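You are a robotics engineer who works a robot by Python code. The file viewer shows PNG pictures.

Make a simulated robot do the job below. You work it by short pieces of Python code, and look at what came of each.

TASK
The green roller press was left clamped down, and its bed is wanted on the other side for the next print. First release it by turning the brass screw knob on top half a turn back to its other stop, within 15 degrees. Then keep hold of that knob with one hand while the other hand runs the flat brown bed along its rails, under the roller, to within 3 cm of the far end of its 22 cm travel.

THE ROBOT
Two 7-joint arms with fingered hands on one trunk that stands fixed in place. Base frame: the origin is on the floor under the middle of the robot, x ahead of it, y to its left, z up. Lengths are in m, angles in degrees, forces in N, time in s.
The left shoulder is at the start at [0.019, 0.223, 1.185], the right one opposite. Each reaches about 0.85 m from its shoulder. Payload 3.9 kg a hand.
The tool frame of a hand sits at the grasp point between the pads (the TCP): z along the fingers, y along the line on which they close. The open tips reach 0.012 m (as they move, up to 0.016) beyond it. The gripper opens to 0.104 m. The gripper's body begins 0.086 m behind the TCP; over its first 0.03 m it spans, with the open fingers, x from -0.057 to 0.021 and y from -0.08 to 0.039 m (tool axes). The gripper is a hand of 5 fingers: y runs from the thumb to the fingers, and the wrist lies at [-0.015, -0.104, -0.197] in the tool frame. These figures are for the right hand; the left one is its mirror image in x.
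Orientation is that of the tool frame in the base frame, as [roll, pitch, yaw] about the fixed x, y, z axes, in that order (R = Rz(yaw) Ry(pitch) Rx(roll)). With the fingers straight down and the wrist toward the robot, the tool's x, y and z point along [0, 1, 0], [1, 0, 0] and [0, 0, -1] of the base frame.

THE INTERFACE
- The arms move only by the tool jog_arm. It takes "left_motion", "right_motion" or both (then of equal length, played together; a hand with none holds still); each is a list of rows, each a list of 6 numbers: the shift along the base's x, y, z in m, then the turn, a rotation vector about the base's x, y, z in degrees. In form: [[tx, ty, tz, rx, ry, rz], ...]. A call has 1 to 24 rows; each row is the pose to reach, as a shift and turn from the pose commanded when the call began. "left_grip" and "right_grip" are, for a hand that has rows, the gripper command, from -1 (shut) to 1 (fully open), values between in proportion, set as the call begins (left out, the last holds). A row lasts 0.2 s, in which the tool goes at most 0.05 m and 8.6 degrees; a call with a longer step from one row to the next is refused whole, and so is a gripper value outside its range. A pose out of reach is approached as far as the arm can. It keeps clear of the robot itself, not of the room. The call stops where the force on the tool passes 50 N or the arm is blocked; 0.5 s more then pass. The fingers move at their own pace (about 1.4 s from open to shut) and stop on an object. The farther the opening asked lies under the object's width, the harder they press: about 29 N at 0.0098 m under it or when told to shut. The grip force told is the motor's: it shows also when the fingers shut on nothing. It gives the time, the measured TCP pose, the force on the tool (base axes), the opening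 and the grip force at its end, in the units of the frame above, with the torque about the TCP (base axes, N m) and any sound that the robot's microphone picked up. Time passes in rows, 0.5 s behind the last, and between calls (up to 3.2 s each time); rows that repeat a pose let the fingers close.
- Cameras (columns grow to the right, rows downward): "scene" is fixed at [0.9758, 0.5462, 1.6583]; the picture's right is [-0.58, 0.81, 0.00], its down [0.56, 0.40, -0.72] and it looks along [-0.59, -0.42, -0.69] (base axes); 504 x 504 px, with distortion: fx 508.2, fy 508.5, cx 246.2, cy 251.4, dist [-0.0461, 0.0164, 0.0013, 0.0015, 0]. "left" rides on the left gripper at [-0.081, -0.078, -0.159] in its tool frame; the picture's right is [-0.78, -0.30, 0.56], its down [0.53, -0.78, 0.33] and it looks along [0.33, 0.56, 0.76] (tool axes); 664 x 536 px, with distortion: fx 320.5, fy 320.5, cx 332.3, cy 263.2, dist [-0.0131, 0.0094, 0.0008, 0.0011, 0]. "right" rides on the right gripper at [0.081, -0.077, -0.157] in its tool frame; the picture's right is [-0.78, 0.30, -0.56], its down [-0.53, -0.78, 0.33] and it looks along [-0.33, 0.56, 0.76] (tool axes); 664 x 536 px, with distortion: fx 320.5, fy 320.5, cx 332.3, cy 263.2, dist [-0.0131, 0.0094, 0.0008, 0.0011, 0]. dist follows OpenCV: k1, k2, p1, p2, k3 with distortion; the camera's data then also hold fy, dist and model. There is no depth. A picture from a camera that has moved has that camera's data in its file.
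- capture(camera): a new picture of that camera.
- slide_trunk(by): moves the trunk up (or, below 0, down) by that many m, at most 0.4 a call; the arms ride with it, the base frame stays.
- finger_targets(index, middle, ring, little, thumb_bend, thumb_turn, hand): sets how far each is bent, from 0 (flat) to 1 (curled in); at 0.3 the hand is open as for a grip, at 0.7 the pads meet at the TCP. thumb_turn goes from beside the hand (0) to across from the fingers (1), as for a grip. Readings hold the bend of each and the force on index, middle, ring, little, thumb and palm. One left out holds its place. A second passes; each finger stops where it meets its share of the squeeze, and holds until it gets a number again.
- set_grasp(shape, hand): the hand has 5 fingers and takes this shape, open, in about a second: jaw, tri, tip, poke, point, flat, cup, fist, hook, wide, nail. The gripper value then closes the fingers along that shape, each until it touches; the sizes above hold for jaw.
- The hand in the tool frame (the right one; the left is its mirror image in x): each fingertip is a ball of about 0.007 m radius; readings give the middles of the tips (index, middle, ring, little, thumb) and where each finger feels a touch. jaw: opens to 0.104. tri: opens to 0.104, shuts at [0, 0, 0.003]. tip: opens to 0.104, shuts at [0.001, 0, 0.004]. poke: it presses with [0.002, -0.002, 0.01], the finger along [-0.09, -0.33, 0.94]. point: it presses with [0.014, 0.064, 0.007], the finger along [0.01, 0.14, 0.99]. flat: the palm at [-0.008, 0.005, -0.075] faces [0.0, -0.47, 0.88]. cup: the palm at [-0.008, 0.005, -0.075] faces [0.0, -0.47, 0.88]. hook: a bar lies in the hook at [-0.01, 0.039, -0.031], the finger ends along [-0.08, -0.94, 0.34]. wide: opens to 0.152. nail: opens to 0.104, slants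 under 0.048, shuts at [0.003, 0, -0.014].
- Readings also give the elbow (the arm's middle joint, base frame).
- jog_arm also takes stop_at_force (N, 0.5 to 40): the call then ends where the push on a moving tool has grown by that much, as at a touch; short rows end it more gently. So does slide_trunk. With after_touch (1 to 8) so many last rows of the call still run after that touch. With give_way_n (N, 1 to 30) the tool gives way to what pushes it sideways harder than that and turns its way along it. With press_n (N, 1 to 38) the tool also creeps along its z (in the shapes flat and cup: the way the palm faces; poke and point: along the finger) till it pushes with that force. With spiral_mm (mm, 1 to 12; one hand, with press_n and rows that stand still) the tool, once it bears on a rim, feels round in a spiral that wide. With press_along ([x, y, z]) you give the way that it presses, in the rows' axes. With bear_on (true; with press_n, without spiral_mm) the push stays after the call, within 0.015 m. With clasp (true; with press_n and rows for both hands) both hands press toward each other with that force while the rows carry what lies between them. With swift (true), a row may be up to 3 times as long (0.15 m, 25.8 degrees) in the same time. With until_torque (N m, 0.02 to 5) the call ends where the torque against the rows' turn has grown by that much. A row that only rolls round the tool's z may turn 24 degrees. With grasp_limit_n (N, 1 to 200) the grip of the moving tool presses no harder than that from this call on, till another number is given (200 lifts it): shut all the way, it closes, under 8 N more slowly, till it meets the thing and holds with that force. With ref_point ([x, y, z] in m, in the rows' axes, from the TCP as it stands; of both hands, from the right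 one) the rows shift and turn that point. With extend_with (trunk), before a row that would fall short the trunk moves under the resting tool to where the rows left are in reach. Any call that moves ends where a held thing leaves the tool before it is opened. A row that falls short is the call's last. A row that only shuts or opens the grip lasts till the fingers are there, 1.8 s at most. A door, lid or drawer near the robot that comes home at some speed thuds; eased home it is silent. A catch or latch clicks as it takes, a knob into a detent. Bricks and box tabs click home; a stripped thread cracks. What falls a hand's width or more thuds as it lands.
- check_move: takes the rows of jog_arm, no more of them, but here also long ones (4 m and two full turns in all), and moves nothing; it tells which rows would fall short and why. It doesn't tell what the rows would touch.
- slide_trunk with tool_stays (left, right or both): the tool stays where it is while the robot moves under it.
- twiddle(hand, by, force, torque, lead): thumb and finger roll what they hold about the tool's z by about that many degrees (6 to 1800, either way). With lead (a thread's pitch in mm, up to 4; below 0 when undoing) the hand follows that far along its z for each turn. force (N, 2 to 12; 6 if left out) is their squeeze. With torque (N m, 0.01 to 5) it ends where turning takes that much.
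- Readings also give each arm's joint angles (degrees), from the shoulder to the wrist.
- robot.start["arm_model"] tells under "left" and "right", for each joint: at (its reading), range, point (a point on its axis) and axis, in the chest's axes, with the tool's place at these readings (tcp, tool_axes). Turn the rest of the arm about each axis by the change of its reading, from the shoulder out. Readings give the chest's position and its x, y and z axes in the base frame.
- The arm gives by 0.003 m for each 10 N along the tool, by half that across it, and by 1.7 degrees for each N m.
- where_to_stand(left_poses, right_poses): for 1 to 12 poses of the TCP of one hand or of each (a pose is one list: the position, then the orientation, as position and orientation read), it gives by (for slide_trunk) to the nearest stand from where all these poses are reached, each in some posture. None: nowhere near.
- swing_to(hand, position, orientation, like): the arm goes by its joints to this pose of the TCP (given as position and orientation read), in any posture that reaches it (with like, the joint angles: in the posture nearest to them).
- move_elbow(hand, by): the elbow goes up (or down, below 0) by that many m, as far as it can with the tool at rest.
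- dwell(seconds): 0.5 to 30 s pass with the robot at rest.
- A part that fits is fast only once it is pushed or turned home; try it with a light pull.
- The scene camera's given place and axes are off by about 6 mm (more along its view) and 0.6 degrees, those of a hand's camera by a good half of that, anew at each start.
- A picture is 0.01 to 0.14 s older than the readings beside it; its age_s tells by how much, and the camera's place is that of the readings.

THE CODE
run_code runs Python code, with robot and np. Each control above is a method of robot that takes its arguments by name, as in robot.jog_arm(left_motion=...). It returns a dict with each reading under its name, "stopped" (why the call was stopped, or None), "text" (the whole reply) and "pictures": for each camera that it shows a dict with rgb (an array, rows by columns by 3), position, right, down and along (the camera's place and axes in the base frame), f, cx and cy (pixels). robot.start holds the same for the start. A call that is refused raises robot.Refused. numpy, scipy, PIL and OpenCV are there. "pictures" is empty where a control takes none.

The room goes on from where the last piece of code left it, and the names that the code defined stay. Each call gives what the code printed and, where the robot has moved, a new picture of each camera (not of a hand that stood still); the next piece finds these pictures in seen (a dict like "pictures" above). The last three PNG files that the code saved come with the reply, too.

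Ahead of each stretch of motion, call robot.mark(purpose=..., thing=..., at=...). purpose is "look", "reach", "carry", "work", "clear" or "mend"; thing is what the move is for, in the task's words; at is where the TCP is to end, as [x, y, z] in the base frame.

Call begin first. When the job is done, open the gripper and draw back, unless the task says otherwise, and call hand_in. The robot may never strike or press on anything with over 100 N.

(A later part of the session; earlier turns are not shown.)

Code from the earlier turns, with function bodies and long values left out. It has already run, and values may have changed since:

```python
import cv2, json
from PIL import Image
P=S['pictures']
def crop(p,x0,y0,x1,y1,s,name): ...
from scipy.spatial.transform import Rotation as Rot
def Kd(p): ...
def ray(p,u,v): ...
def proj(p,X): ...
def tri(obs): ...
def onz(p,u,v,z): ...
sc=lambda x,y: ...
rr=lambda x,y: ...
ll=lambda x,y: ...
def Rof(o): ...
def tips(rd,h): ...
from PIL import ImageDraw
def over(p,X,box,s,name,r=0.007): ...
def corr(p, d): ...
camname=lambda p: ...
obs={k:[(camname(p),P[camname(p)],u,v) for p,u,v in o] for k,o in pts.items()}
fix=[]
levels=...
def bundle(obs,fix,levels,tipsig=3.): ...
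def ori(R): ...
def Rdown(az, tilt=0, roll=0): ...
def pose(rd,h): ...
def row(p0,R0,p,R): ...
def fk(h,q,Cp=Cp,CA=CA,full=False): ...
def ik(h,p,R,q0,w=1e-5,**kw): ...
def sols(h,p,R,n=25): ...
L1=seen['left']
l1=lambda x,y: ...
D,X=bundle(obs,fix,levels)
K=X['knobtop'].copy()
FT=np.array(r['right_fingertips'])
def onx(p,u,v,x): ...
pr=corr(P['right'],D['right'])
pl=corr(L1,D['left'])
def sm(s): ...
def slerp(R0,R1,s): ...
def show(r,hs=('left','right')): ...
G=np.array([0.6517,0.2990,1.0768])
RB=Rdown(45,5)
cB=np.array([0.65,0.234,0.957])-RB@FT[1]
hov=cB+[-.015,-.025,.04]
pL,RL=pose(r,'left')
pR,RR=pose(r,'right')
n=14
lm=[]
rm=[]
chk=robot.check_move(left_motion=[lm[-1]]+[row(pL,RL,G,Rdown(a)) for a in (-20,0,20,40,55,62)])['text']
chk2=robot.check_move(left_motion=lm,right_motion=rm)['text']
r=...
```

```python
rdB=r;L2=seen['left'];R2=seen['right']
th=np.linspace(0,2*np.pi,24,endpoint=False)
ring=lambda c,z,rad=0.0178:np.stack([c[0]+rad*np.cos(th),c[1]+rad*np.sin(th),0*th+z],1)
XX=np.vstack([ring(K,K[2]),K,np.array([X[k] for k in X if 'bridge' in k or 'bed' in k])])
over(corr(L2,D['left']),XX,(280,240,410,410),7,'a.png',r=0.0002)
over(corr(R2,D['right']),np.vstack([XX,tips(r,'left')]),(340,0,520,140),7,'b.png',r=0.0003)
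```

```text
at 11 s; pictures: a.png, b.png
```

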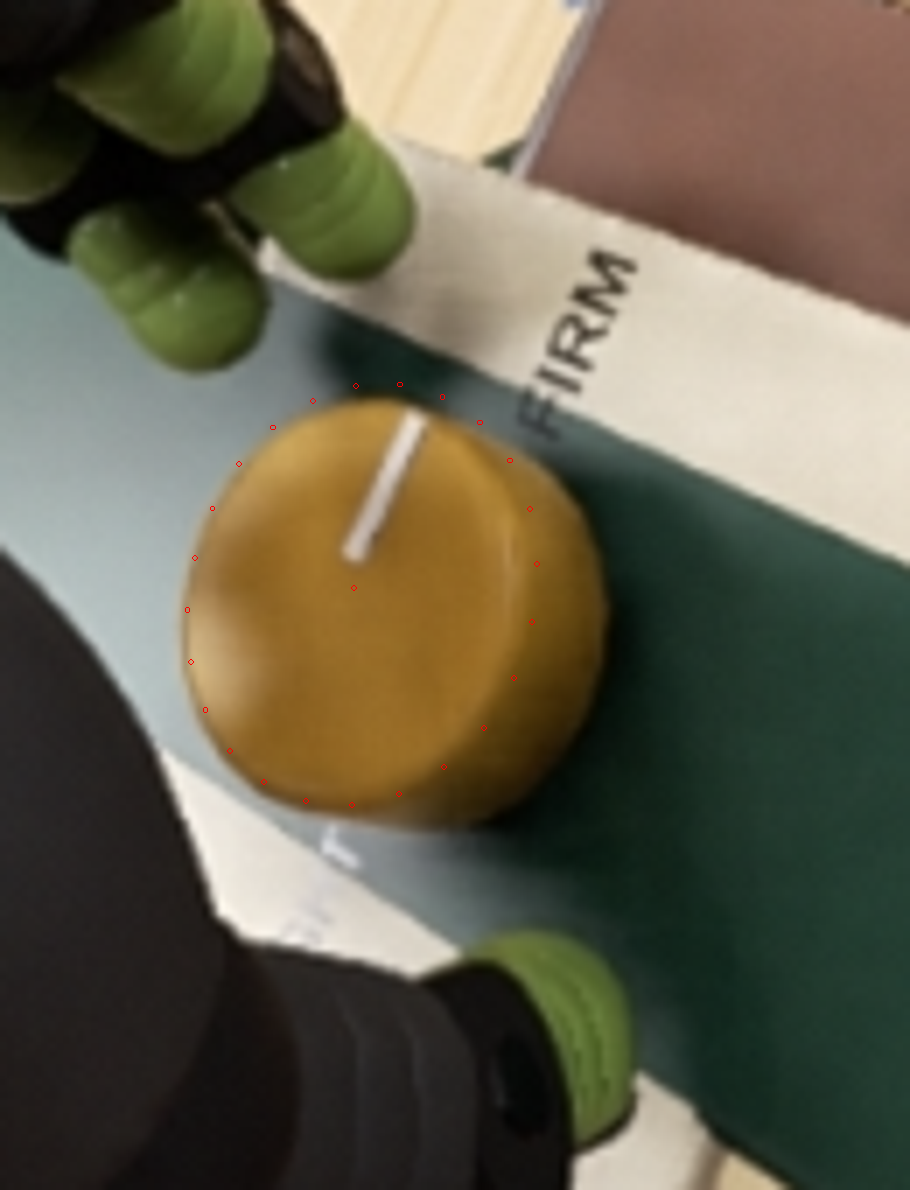

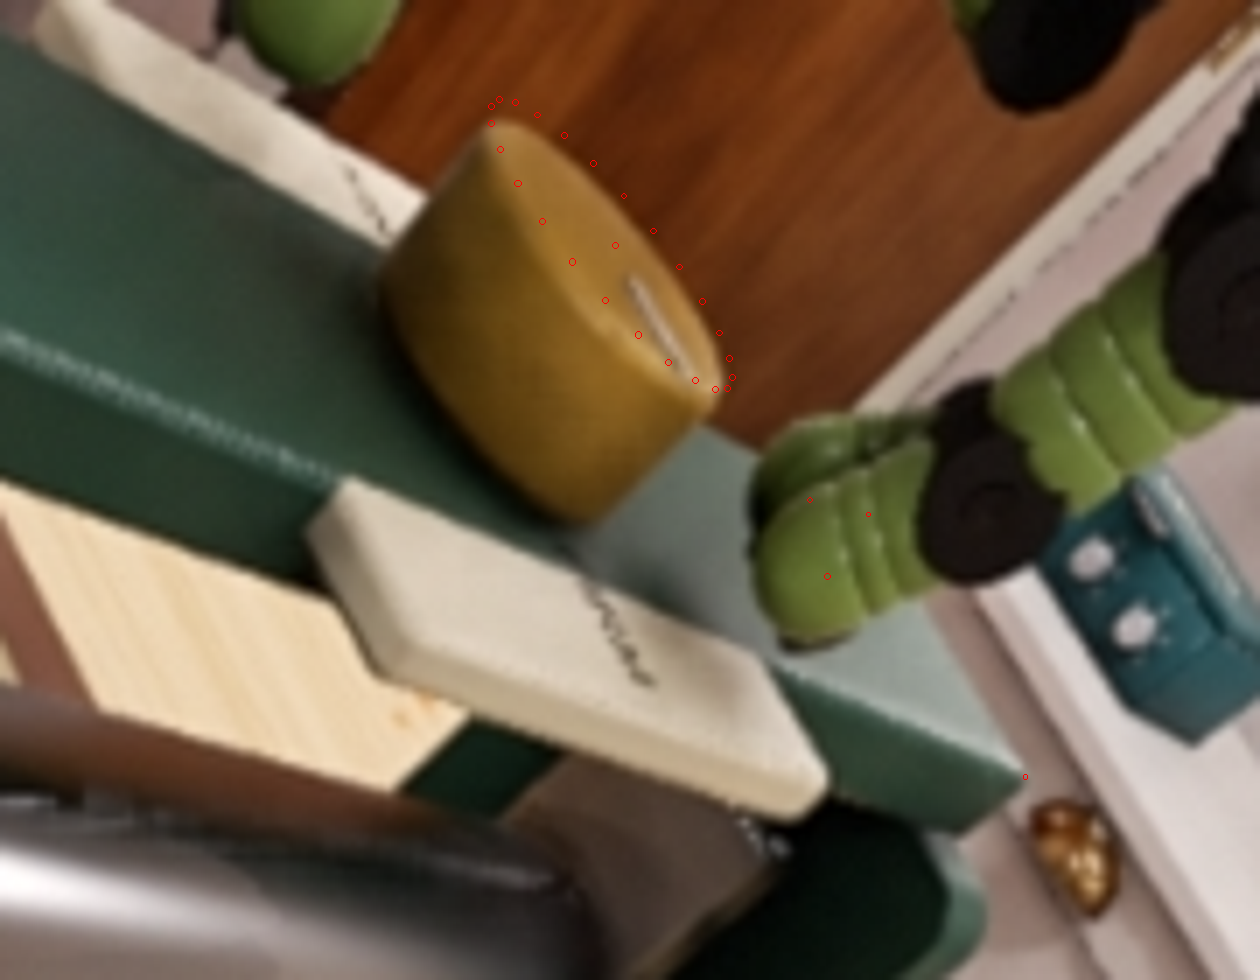

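```python
obs['knobtop']+= [('left',L2,280+348/7-.5,240+604/7-.5),('right',R2,340+604/7-.5,263/7-.5)]
obs['bridge far-right'].append(('right',R2,340+1024/7-.5,774/7-.5))
obs['bed right near']+=[('left',L2,568.5,282),('right',R2,280,257)]
obs['bolt near right']+=[('left',L2,613,297.5),('right',R2,222.5,321.5)]
import io,contextlib
with contextlib.redirect_stdout(io.StringIO()) as f_: D,X=bundle(obs,fix,levels)
print('\n'.join(f_.getvalue().split('\n')[:12]))
K=X['knobtop'].copy();print(np.round(K*1000,1))
cmdL=(G.copy(),Rdown(-38))
G=np.array([K[0],K[1],1.0725])
if np.linalg.norm(G[:2]-cmdL[0][:2])<0.003:
    rw=row(*cmdL,G,Rdown(-38))
    robot.mark(purpose="reach",thing="brass screw knob",at=[float(x) for x in G])
    r=robot.jog_arm(left_motion=[rw]*4,left_grip=-1)
    cmdL=(G.copy(),Rdown(-38))
    show(r,['left']);print([l for l in r['text'].split('\n') if 'touch' in l])
```

```text
cost 43.987186709368984
scene [-0.     0.003  0.   ] [-0.18  -0.082  0.67 ]
right [ 0.002  0.    -0.011] [0.107 0.057 0.261]
left [ 0.002 -0.002  0.003] [-0.194  0.348 -0.153]
knobtop [0.652 0.299 1.076] [0.001 0.001 0.001] [0.4 0.1 0.3 0.8 1.3 0.3]
bridge near-left [0.532 0.322 1.058] [0.001 0.001 0.002] [0.5 0.6 0.5 0.3]
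bridge near-right [0.532 0.275 1.058] [0.001 0.001 0.002] [0.3 0.7 0.8 0.7]
bridge far-left [0.772 0.323 1.058] [0.001 0.001 0.002] [0.5 0.3 0.4 0.1]
bridge far-right [0.771 0.275 1.058] [0.001 0.001 0.002] [0.3 0.4 0.2 0.6 1.1]
bed right far [0.745 0.2   0.948] [0.001 0.001 0.002] [0.3 0.4 0.7 0.8]
bed right near [0.56  0.2   0.948] [0.001 0.001 0.002] [0.9 0.3 0.5 1.4 2. ]
frame far left [0.719 0.475 0.953] [0.002 0.001 0.002] [0.7 0.6 0.3]
[ 652.2  299.1 1076. ]
t 12.8 stopped None
  left position [0.6526, 0.2977, 1.0724]
  left orientation [-179.8, -0.1, 51.6]
  left wrist_force [0.4, -1.9, 0.1]
  left moment [-0.04, -0.04, -0.04]
  left width 0.0252
  left gripper_force 29.0
  left finger forces [12.7, 15.3, 0.0, 0.1, 26.0, 0.1]
  left fingertips [[-0.0093, 0.018, 0.0041], [0.0076, 0.0213, 0.0039], [0.0252, -0.0068, -0.0603], [0.0357, -0.008, -0.0666], [0.0, -0.0209, 0.0026]]
  left joint angles [95.7, 39.4, -79.4, 52.1, 100.5, -69.0, -27.4]
 > left joints allow a turn about the tool's z of: [20.0, -130.0]
['left_touch: [[-0.0073, 0.0146, 0.0041], [0.0081, 0.0187, 0.0042], -, -, [0.0, -0.0166, 0.0027]]']
at 13 s; pictures: scene, left
```

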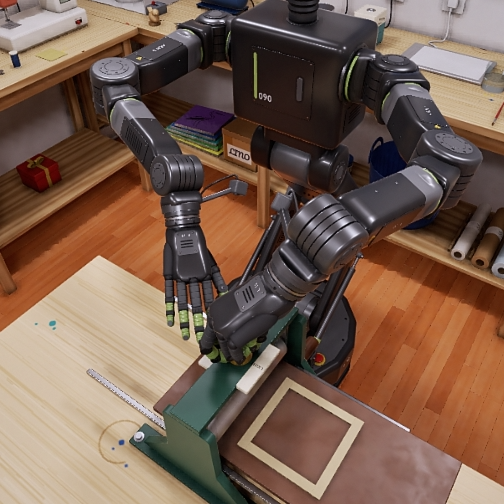

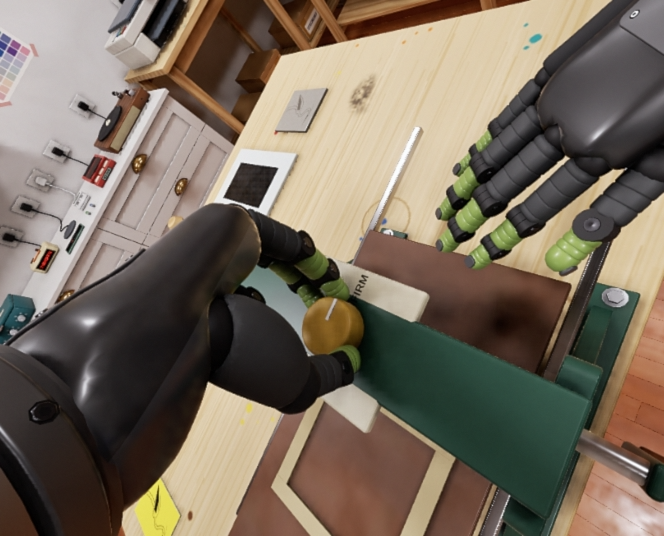

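```python
def turn_rows(cmd,angs,off):
    p0,R0=cmd;c=p0+R0@off;rows=[]
    for a in angs:
        Rz=Rot.from_euler('z',a,degrees=True).as_matrix()
        rows.append([float(x) for x in (c+Rz@(p0-c)-p0)]+[0,0,float(a)])
    return rows
angs=[2,6,12,20,28,36,44,52,60,68,76,84,91,97,100]
rows=turn_rows(cmdL,angs,np.array([0.0012,0,0]))
robot.mark(purpose="work",thing="brass screw knob",at=[float(x) for x in G])
r=robot.jog_arm(left_motion=rows,until_torque=0.55)
show(r,['left']);print([l for l in r['text'].split('\n') if 'touch' in l])
```

```text
t 16.2 stopped None
  left position [0.6557, 0.2981, 1.0713]
  left orientation [179.9, 0.3, 151.4]
  left wrist_force [9.4, -2.1, 0.9]
  left moment [0.02, -0.04, -0.05]
  left width 0.0232
  left gripper_force 28.3
  left finger forces [15.1, 15.7, 0.1, 0.0, 26.8, 0.0]
  left fingertips [[-0.0114, 0.0179, 0.0036], [0.0088, 0.0221, 0.0043], [0.0249, -0.0032, -0.0657], [0.037, -0.006, -0.0709], [-0.002, -0.0212, 0.0022]]
  left joint angles [105.6, 25.6, -100.9, 56.3, 65.8, -92.7, 89.6]
 > left joints allow a turn about the tool's z of: [120.0, -30.0]
['left_touch: [[-0.0077, 0.0145, 0.0044], [0.0075, 0.0185, 0.004], -, -, [-0.0011, -0.016, 0.0022]]']
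at 16 s; pictures: scene, left
```

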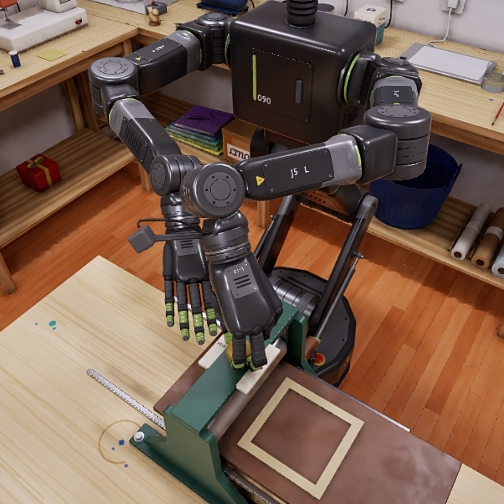

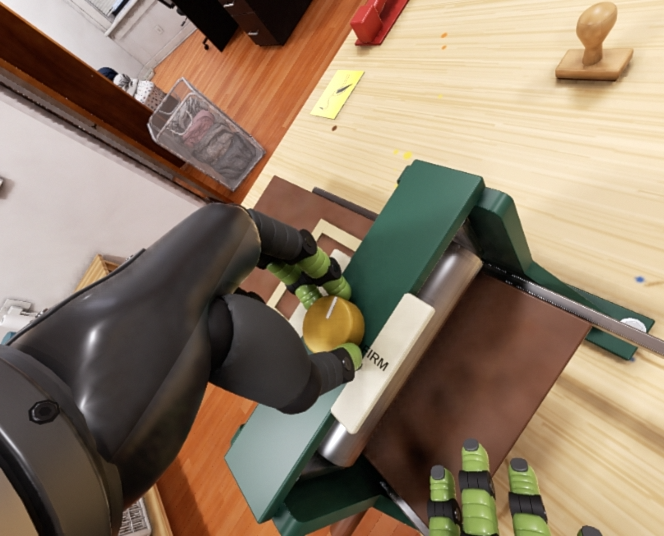

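```python
def pointer_angle(p,tip_px,z=1.0762,base_px=None):
    a=onz(p,*tip_px,z);b=onz(p,*base_px,z);return np.degrees(np.arctan2(a[1]-b[1],a[0]-b[0])),a,b
cmdL=(cmdL[0]+np.array(rows[-1][:3]),Rdown(62))
G2=np.array([0.6540,0.2997,1.0728])
d=[float(x) for x in G2-cmdL[0]]
rows=[[0]*6]+[d+[0,0,-a] for a in (5,16,30,45,60,73,83,88)]
robot.mark(purpose="reach",thing="brass screw knob",at=[float(x) for x in G2])
r=robot.jog_arm(left_motion=rows,left_grip=0.05)
cmdL=(G2.copy(),Rdown(-26))
print(r['stopped'],r['left_position'],r['left_orientation'],r['left_wrist_force'],r['left_width'])
L3=r['pictures']['left']
over(corr(L3,D['left']),np.vstack([ring(K,K[2]),K]),(280,240,410,410),6,'a.png',r=0.0002)
if r['stopped'] is None:
    r=robot.jog_arm(left_motion=[[0]*6],left_grip=-1)
    show(r,['left']);print([l for l in r['text'].split('\n') if 'touch' in l])
```

```text
None [0.6532, 0.2997, 1.0739] [-179.6, 0.3, 63.9] [0.1, 0.8, 0.5] 0.0544
Traceback (most recent call last):
  File "code19", line 12, in <module>
    L3=r['pictures']['left']
       ~~~~~~~~~~~~~^^^^^^^^
KeyError: 'left'
at 21 s; pictures: scene, left
```

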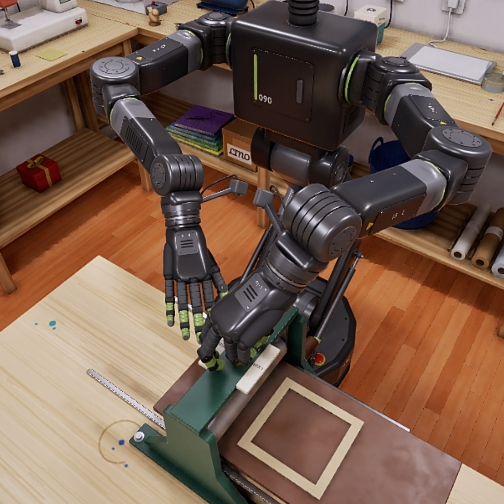

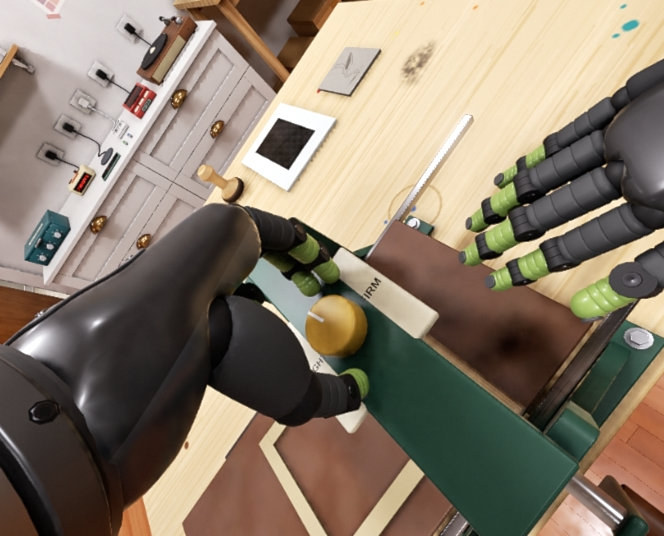

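```python
L3=seen['left']
def pointer(p,name=None,z=1.0762):
    # top view of the knob, x up, y left
    n=400;s=0.06/n
    ii,jj=np.mgrid[0:n,0:n]
    W=np.stack([K[0]+(n/2-ii)*s,K[1]+(n/2-jj)*s,np.full(ii.shape,z)],-1).reshape(-1,3)
    uv=proj(p,W).reshape(n,n,2).astype(np.float32)
    im=cv2.remap(p['rgb'].astype(np.uint8),uv[...,0],uv[...,1],cv2.INTER_CUBIC)
    f=im.astype(float);rad=np.hypot(ii-n/2,jj-n/2)*s
    m=(f[...,2]/(f[...,0]+1)>0.68)&(f[...,0]>110)&(rad<0.0145)
    nl,lab,st,_=cv2.connectedComponentsWithStats(m.astype(np.uint8))
    ang=None
    if nl>1:
        m=lab==1+st[1:,4].argmax()
        Q=W.reshape(n,n,3)[m][:,:2];c=Q.mean(0);v=np.linalg.svd(Q-c,full_matrices=False)[2][0]
        if v@(c-K[:2])<0:v=-v
        ang=np.degrees(np.arctan2(v[1],v[0]))
    if name: Image.fromarray(im).resize((700,700)).save(name)
    return ang
print('start',pointer(corr(L2,D['left']),'a.png'),'now',pointer(corr(L3,D['left']),'b.png'))
r=robot.jog_arm(left_motion=[[0,0,-0.0008,0,0,0]]*2,left_grip=-1)
cmdL=(G2+[0,0,-0.0008],Rdown(-26))
show(r,['left']);print([l for l in r['text'].split('\n') if 'touch' in l])
```

```text
start -89.93316120801295 now 11.40497970477513
t 23.5 stopped None
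  left position [0.6539, 0.2995, 1.0723]
  left orientation [-179.7, 0.2, 64.0]
  left wrist_force [1.1, -0.5, 0.2]
  left moment [0.0, -0.02, -0.01]
  left width 0.0269
  left gripper_force 20.6
  left finger forces [9.5, 9.9, 0.0, 0.0, 18.8, 0.0]
  left fingertips [[-0.0081, 0.0199, 0.0043], [0.0085, 0.0214, 0.0039], [0.0253, -0.0075, -0.0629], [0.0359, -0.0072, -0.068], [0.0001, -0.0222, 0.0025]]
  left joint angles [98.9, 41.7, -85.6, 58.8, 95.7, -64.1, -9.5]
 > left joints allow a turn about the tool's z of: [30.0, -110.0]
['left_touch: [[-0.0066, 0.0152, 0.0047], [0.0065, 0.0169, 0.0049], -, -, [0.0, -0.0167, 0.003]]']
at 23 s; pictures: scene, left, a.png, b.png
```

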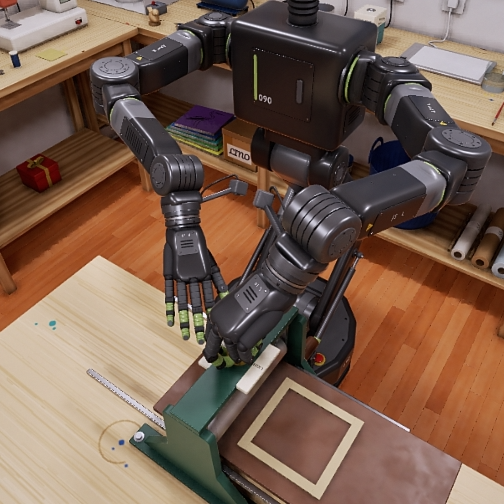

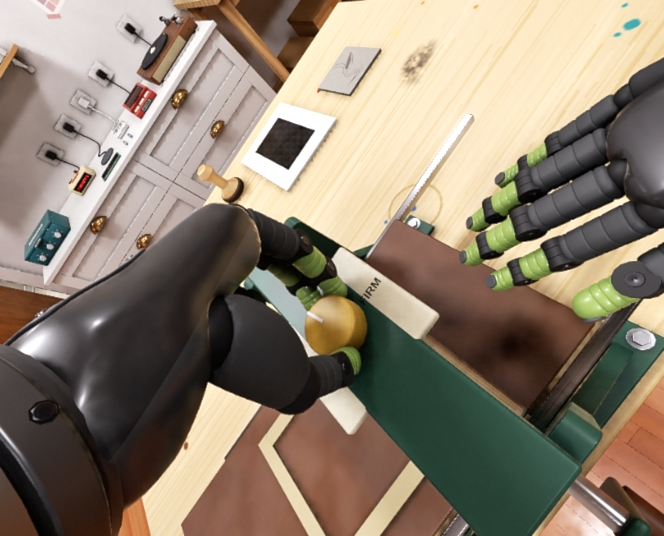

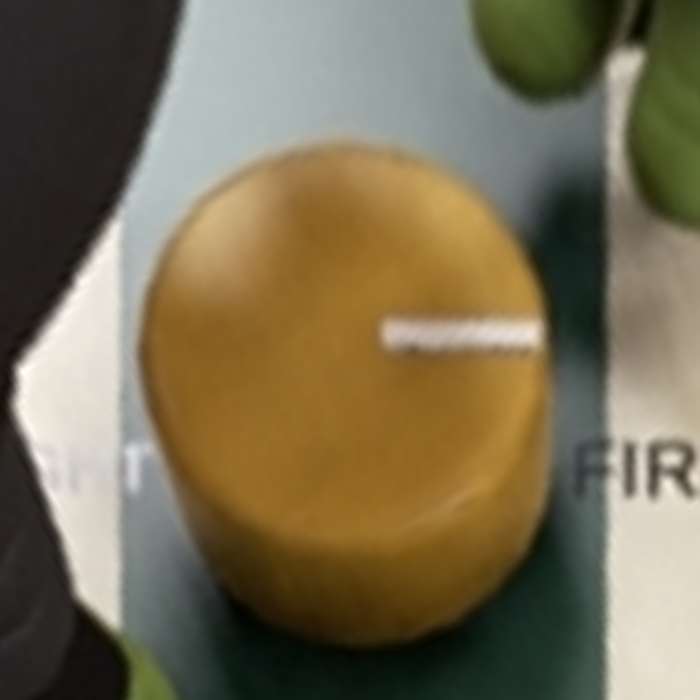

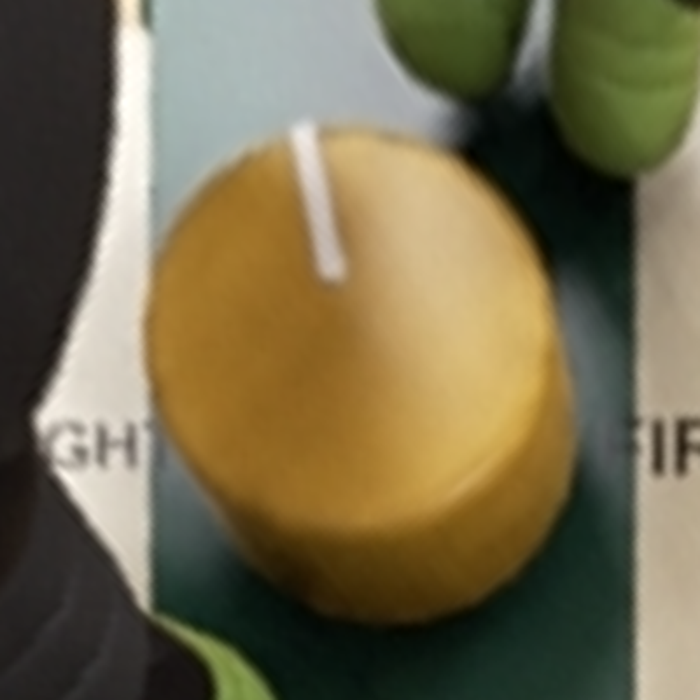

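```python
angs=[2,6,12,20,28,36,44,52,60,66,71,75,78,80,82,84,86]
rows=turn_rows(cmdL,angs,np.array([0.0005,0,0]))
robot.mark(purpose="work",thing="brass screw knob",at=[float(x) for x in cmdL[0]])
r=robot.jog_arm(left_motion=rows,until_torque=0.18)
show(r,['left']);print([l for l in r['text'].split('\n') if 'touch' in l])
```

```text
t 27.6 stopped stopped in row 17 (left hand): the torque grew by the amount asked; the commanded pose is now the measured one
  left position [0.6565, 0.2988, 1.0719]
  left orientation [179.7, 0.4, 147.6]
  left wrist_force [2.1, 0.5, -0.1]
  left moment [-0.03, -0.01, -0.17]
  left width 0.0234
  left gripper_force 29.6
  left finger forces [14.1, 13.6, 0.0, 0.1, 25.8, 0.0]
  left fingertips [[-0.0093, 0.02, 0.0038], [0.0085, 0.0214, 0.0039], [0.0241, -0.0039, -0.0659], [0.0372, -0.006, -0.0712], [0.0014, -0.0216, 0.003]]
  left joint angles [106.2, 27.1, -100.8, 58.7, 65.5, -90.9, 87.2]
 > left joints allow a turn about the tool's z of: [120.0, -30.0]
 > heard: click
 > stopped in row 17 (left hand): the torque grew by the amount asked; the commanded pose is now the measured one
['left_touch: [[-0.0067, 0.0164, 0.0038], [0.0084, 0.0172, 0.0042], -, -, [0.001, -0.0173, 0.0032]]']
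at 28 s; pictures: scene, left
```

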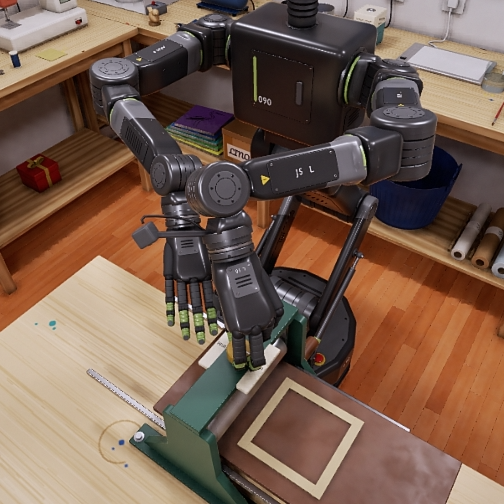

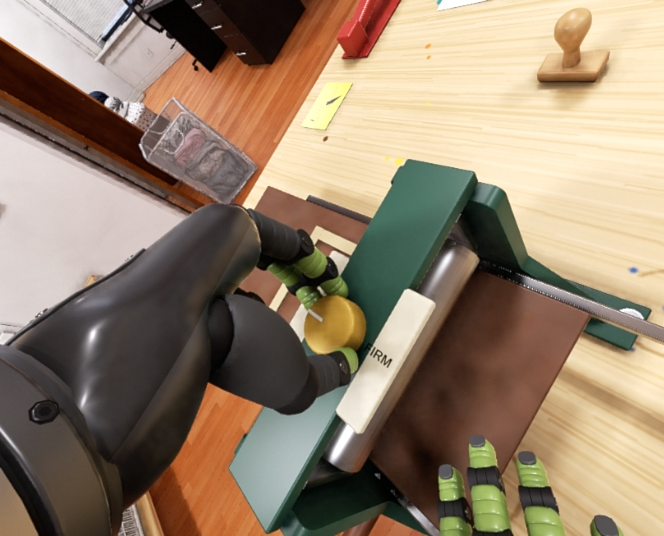

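```python
L4=seen['left'];print('pointer',pointer(corr(L4,D['left']),'a.png'))
FT=np.array(r['right_fingertips'])
cB=np.array([0.65,0.235,0.9555])-RB@FT[1]
print(cB,'tips',cB+FT@RB.T)
pR,RR=pose(r,'right');print(pR,hov)
tgt=cB+[0,0,0.005]-pR
rows=[[float(x) for x in tgt*[sm(min(1,i/4)),sm(min(1,i/4)),sm(i/5)]]+[0,0,0] for i in range(1,6)]
robot.mark(purpose="reach",thing="flat brown bed",at=[float(x) for x in cB])
r=robot.jog_arm(right_motion=rows)
show(r)
print(tips(r,'right'))
```

```text
pointer 89.922083930771
[0.569 0.17  0.926] tips [[0.627 0.242 0.955]
 [0.65  0.235 0.956]
 [0.659 0.214 0.958]
 [0.658 0.181 0.966]
 [0.578 0.236 0.977]]
[0.556 0.146 0.973] [0.557 0.145 0.974]
t 29.1 stopped None
  left position [0.6563, 0.2989, 1.0719]
  left orientation [179.7, 0.4, 147.3]
  left wrist_force [0.1, 0.6, 0.2]
  left moment [-0.01, -0.02, -0.22]
  left width 0.0231
  left gripper_force 29.1
  left finger forces [14.9, 13.5, 0.1, 0.0, 26.9, 0.0]
  left fingertips [[-0.0093, 0.02, 0.0038], [0.0085, 0.0214, 0.0039], [0.0241, -0.0039, -0.0659], [0.0372, -0.006, -0.0712], [0.0014, -0.0216, 0.003]]
  left joint angles [106.1, 27.1, -100.8, 58.7, 65.5, -90.8, 87.0]
  right position [0.5677, 0.1692, 0.9311]
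  right orientation [174.9, -0.2, 135.0]
  right wrist_force [0.2, 0.3, 0.3]
  right moment [0.0, 0.02, -0.03]
  right width 0.0002
  right gripper_force 0.1
  right finger forces [0.0, 0.1, 0.0, 0.0, 0.0, 0.0]
  right fingertips [[0.0103, 0.0942, -0.0215], [-0.0114, 0.1055, -0.0206], [-0.0329, 0.097, -0.0238], [-0.0556, 0.074, -0.0341], [0.0405, 0.0574, -0.0463]]
  right joint angles [87.3, -1.7, -94.7, 63.2, -111.1, 45.0, -151.0]
 > right joints allow a turn about the tool's z of: [70.0, -10.0]
[[0.625 0.241 0.961]
 [0.649 0.234 0.961]
 [0.658 0.213 0.963]
 [0.657 0.18  0.971]
 [0.577 0.235 0.982]]
at 29 s; pictures: scene, right, a.png
```

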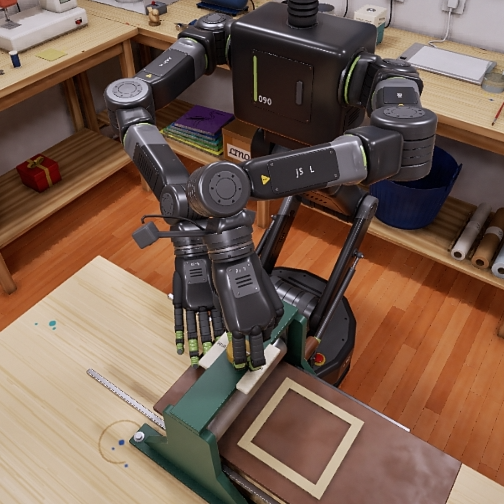

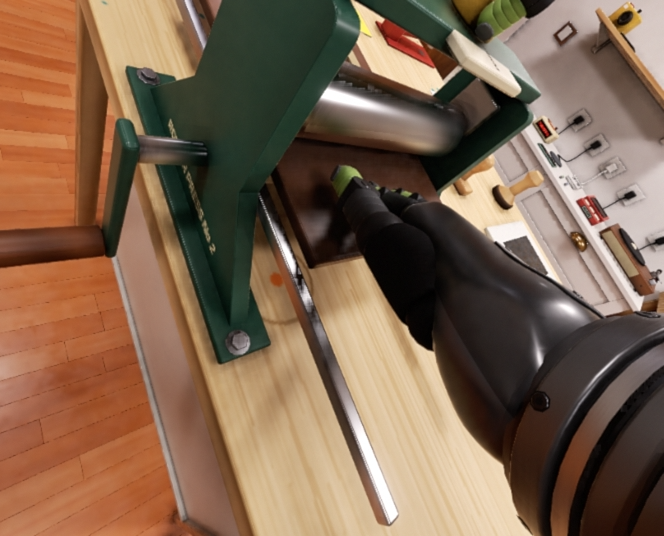

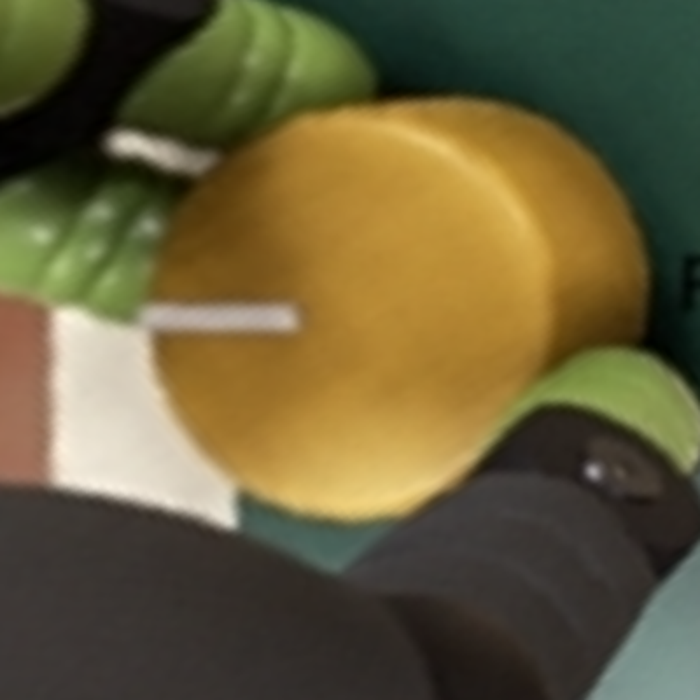

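```python
rdC=r
rows=[[0,0,-0.004,0,0,0]]+[[0,0,-0.006,0,0,0]]*3+[[0,-d,-0.006,0,0,0] for d in (0.003,0.009,0.018,0.028,0.038,0.046,0.05)]
robot.mark(purpose="work",thing="flat brown bed",at=[float(cB[0]),float(cB[1]-0.22),float(cB[2])])
r=robot.jog_arm(right_motion=rows,press_n=12,press_along=[0,0,-1],bear_on=True)
show(r);print(r['right_bend'],r.get('right_touch'))
print(tips(r,'right'))
L5=robot.capture(camera='left')['pictures']['left']
Image.fromarray(L5['rgb'].astype(np.uint8)).save('a.png')
```

```text
t 31.9 stopped None
  left position [0.6551, 0.2999, 1.0705]
  left orientation [179.7, 0.4, 147.3]
  left wrist_force [1.1, 1.8, -0.7]
  left moment [0.03, -0.02, -0.28]
  left width 0.0225
  left gripper_force 28.9
  left finger forces [15.4, 12.8, 0.0, 0.1, 26.6, 0.1]
  left fingertips [[-0.01, 0.0199, 0.0034], [0.0085, 0.0214, 0.0039], [0.0241, -0.0039, -0.0659], [0.0372, -0.006, -0.0712], [0.0002, -0.0219, 0.0024]]
  left joint angles [106.0, 27.1, -100.7, 58.7, 65.5, -90.8, 86.9]
  right position [0.5667, 0.1232, 0.9101]
  right orientation [173.4, -0.3, 135.6]
  right wrist_force [-0.8, 1.9, 6.4]
  right moment [0.41, -0.4, 0.17]
  right width 0.0002
  right gripper_force 0.1
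  right finger forces [6.4, 0.1, 0.1, 0.0, 0.0, 0.1]
  right fingertips [[0.0137, 0.1014, -0.0311], [-0.0112, 0.0991, -0.0129], [-0.0325, 0.0978, -0.0245], [-0.0543, 0.0744, -0.0333], [0.0405, 0.0574, -0.0463]]
  right joint angles [85.4, 7.0, -96.1, 71.6, -114.4, 41.2, -149.8]
 > right joints allow a turn about the tool's z of: [90.0, -10.0]
[0.0, 0.05, 0.0, 0.01, 0.7, 0.0] [[0.014, 0.1007, -0.0268], None, None, None, None]
[[0.625 0.202 0.953]
 [0.643 0.185 0.934]
 [0.656 0.168 0.946]
 [0.655 0.135 0.951]
 [0.574 0.188 0.963]]
at 32 s; pictures: scene, right, a.png
```

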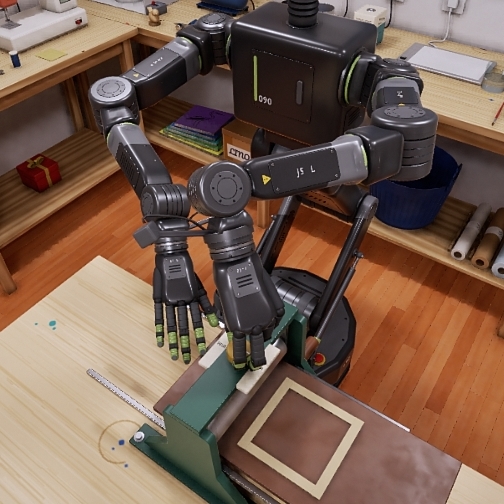

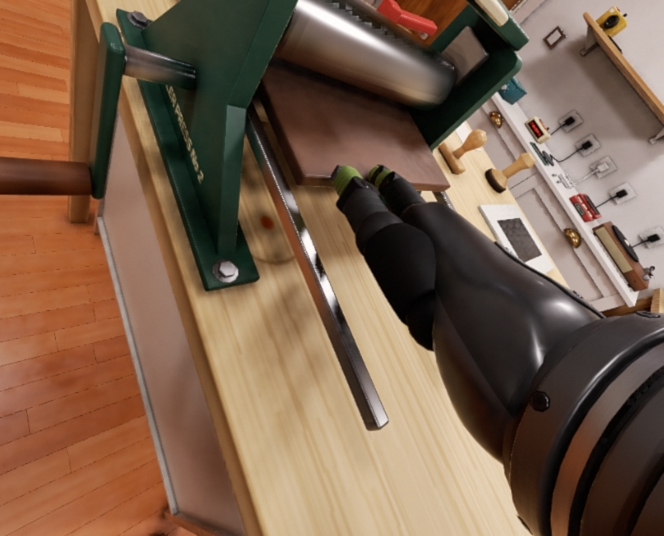

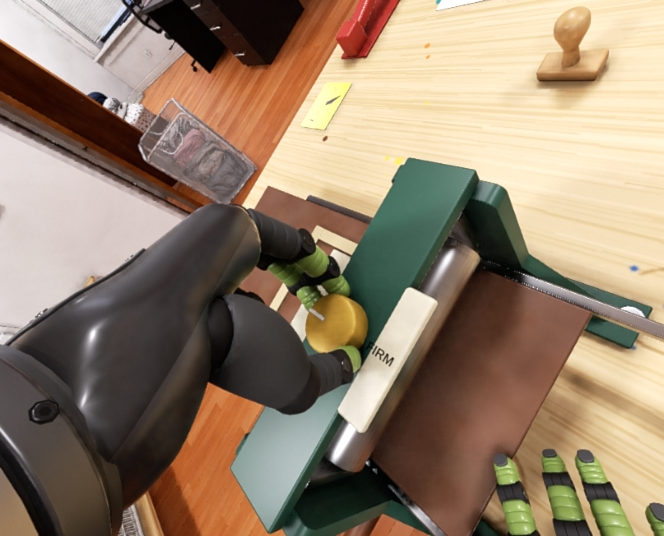

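```python
R5=seen['right'];S5=seen['scene']
def topview(p,z,name,xr=(0.50,0.80),yr=(-0.08,0.66),s=0.0006,marks=()):
    nx=int((xr[1]-xr[0])/s);ny=int((yr[1]-yr[0])/s)
    ii,jj=np.mgrid[0:nx,0:ny]
    W=np.stack([xr[1]-ii*s,yr[1]-jj*s,np.full(ii.shape,z)],-1).reshape(-1,3)
    uv=proj(p,W).reshape(nx,ny,2).astype(np.float32)
    dep=((W-p['position'])@p['along']).reshape(nx,ny);uv[dep<0.02]=-10
    im=Image.fromarray(cv2.remap(p['rgb'].astype(np.uint8),uv[...,0],uv[...,1],cv2.INTER_CUBIC))
    d=ImageDraw.Draw(im)
    for y in np.arange(np.ceil(yr[0]*50)/50,yr[1],0.02):
        j=(yr[1]-y)/s;d.line([j,0,j,12],fill=(0,0,255));d.text((j-10,14),'%.2f'%y,fill=(0,0,255))
    for y in marks:
        j=(yr[1]-y)/s;d.line([j,0,j,nx],fill=(255,0,0))
    if name: im.save(name)
    return im
a=topview(corr(P['scene'],D['scene']),0.948,None,marks=(0.2,0.613));b=topview(corr(S5,D['scene']),0.948,None,marks=(0.2,0.613))
im=Image.new('RGB',(a.width,2*a.height));im.paste(a,(0,0));im.paste(b,(0,a.height));im.save('a.png')
# roller guess overlay
Q=np.array([[x,0.299+0.024*np.cos(t),1.005+0.024*np.sin(t)] for x in (0.56,0.745) for t in th])
over(corr(R5,D['right']),np.vstack([Q,[[0.56,0.2,0.948],[0.745,0.2,0.948]]]),(200,0,540,260),3.6,'b.png',r=0.0003)
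over(corr(R2,D['right']),np.vstack([Q,[[0.56,0.2,0.948],[0.745,0.2,0.948]]]),(200,40,540,300),3.6,'c.png',r=0.0003)
```

```text
at 32 s; pictures: a.png, b.png, c.png
```

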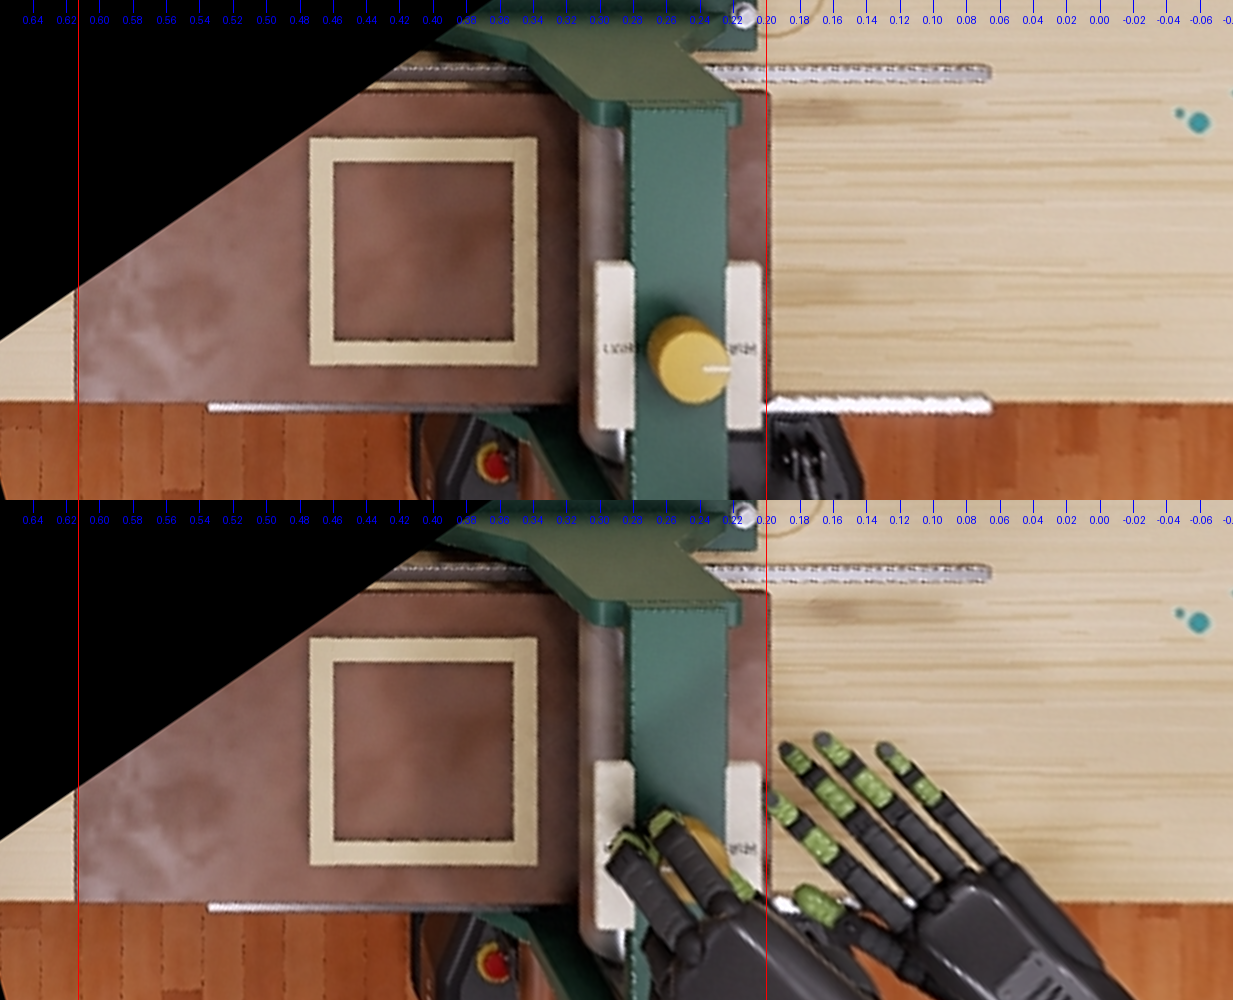

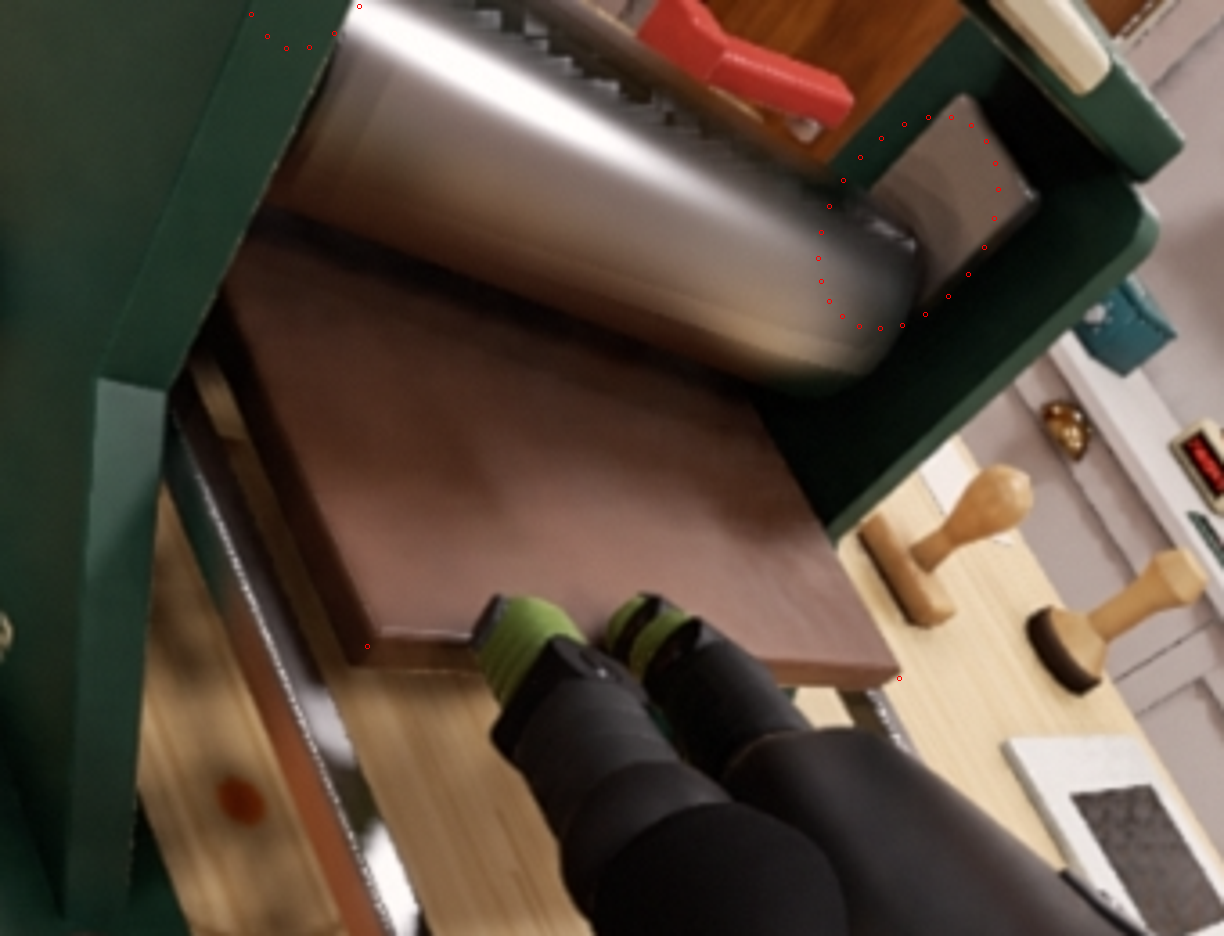

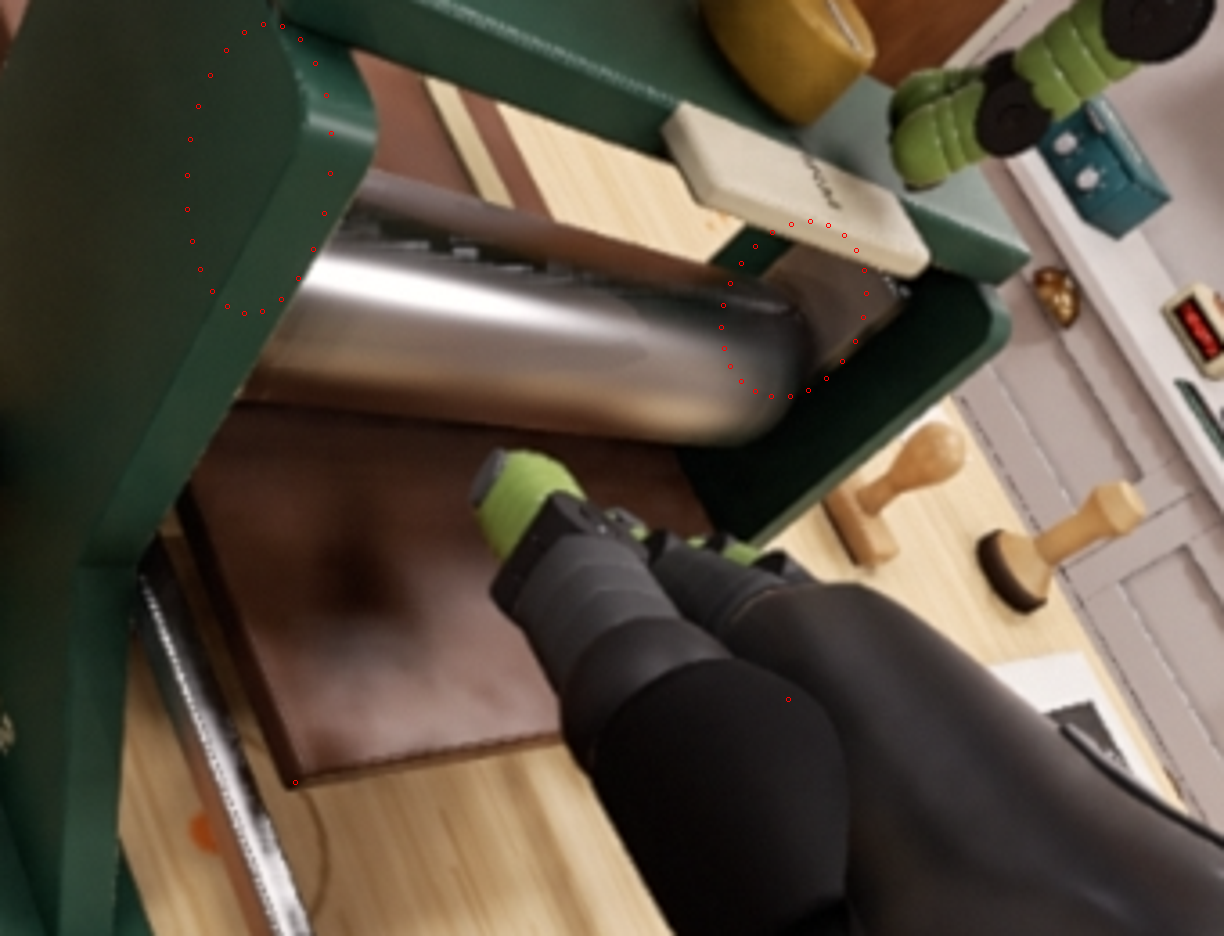

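```python
RB2=Rdown(42,0)
FT0=np.array(rdC['right_fingertips'])
c2=np.array([0.648,0.247,0.9555+0.005])-RB2@FT0[1]
print(c2,c2+FT0@RB2.T,'wrist',c2+RB2@[-.015,-.104,-.197])
cmd=np.array([0.569,0.120,0.906])
way=[(cmd+[0,0,0.012],0),(cmd+[0,0,0.032],0.1),(cmd+[0,0.010,0.048],0.35),((cmd+c2)/2*[1,1,0]+[0,0.005,c2[2]+0.012],0.7),(c2+[0,-0.008,0.008],0.95),(c2,1)]
rows=[[float(x) for x in row(cmd,RB,p,slerp(RB,RB2,s))] for p,s in way]
print(np.array(rows))
chk=robot.check_move(right_motion=rows+[row(cmd,RB,c2+[0,-d,-0.025],RB2) for d in (0,.08,.16,.24)])['text'];print(chk[:300])
if chk.startswith('every'):
    robot.mark(purpose="mend",thing="flat brown bed",at=[float(x) for x in c2])
    r=robot.jog_arm(right_motion=rows)
    show(r);print(tips(r,'right'))
```

```text
[0.562 0.185 0.94 ] [[0.625 0.256 0.961]
 [0.648 0.247 0.961]
 [0.656 0.225 0.964]
 [0.654 0.193 0.974]
 [0.578 0.253 0.986]] wrist [0.495 0.104 1.137]
[[ 0.     0.     0.012  0.     0.     0.   ]
 [ 0.     0.     0.032 -0.344  0.363 -0.3  ]
 [ 0.     0.01   0.048 -1.205  1.27  -1.049]
 [-0.004  0.037  0.046 -2.41   2.539 -2.099]
 [-0.007  0.057  0.042 -3.27   3.446 -2.848]
 [-0.007  0.065  0.034 -3.442  3.627 -2.998]]
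every row is in reach
right fingertips at the last pose, as now bent (base frame): [[0.626, 0.022, 0.946], [0.643, 0.002, 0.928], [0.656, -0.015, 0.939], [0.652, -0.046, 0.948], [0.576, 0.012, 0.962]]
t 33.6 stopped None
  left position [0.6554, 0.2989, 1.0713]
  left orientation [179.7, 0.4, 147.2]
  left wrist_force [1.5, 0.6, -0.5]
  left moment [-0.01, 0.03, -0.38]
  left width 0.0235
  left gripper_force 28.6
  left finger forces [18.1, 13.3, 0.0, 0.1, 27.6, 0.0]
  left fingertips [[-0.0078, 0.0199, 0.0042], [0.0085, 0.0214, 0.0039], [0.0241, -0.0039, -0.0659], [0.0372, -0.006, -0.0712], [0.0002, -0.0219, 0.0024]]
  left joint angles [106.1, 27.2, -100.7, 59.0, 65.5, -90.8, 86.9]
  right position [0.5616, 0.1848, 0.9394]
  right orientation [180.0, -0.1, 132.2]
  right wrist_force [-0.1, -0.1, -0.4]
  right moment [0.03, 0.04, -0.01]
  right width 0.096
  right gripper_force 0.2
  right finger forces [0.0, 0.1, 0.1, 0.1, 0.1, 0.0]
  right fingertips [[0.0108, 0.0963, -0.0236], [-0.0095, 0.1053, -0.0187], [-0.0325, 0.0978, -0.0245], [-0.0543, 0.0744, -0.0333], [0.0405, 0.0574, -0.0463]]
  right joint angles [89.4, -7.2, -94.7, 57.0, -106.6, 51.1, -151.1]
 > right joints allow a turn about the tool's z of: [50.0, -10.0]
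[[0.626 0.257 0.963]
 [0.646 0.248 0.958]
 [0.656 0.226 0.964]
 [0.653 0.195 0.973]
 [0.577 0.253 0.986]]
at 34 s; pictures: scene, right
```

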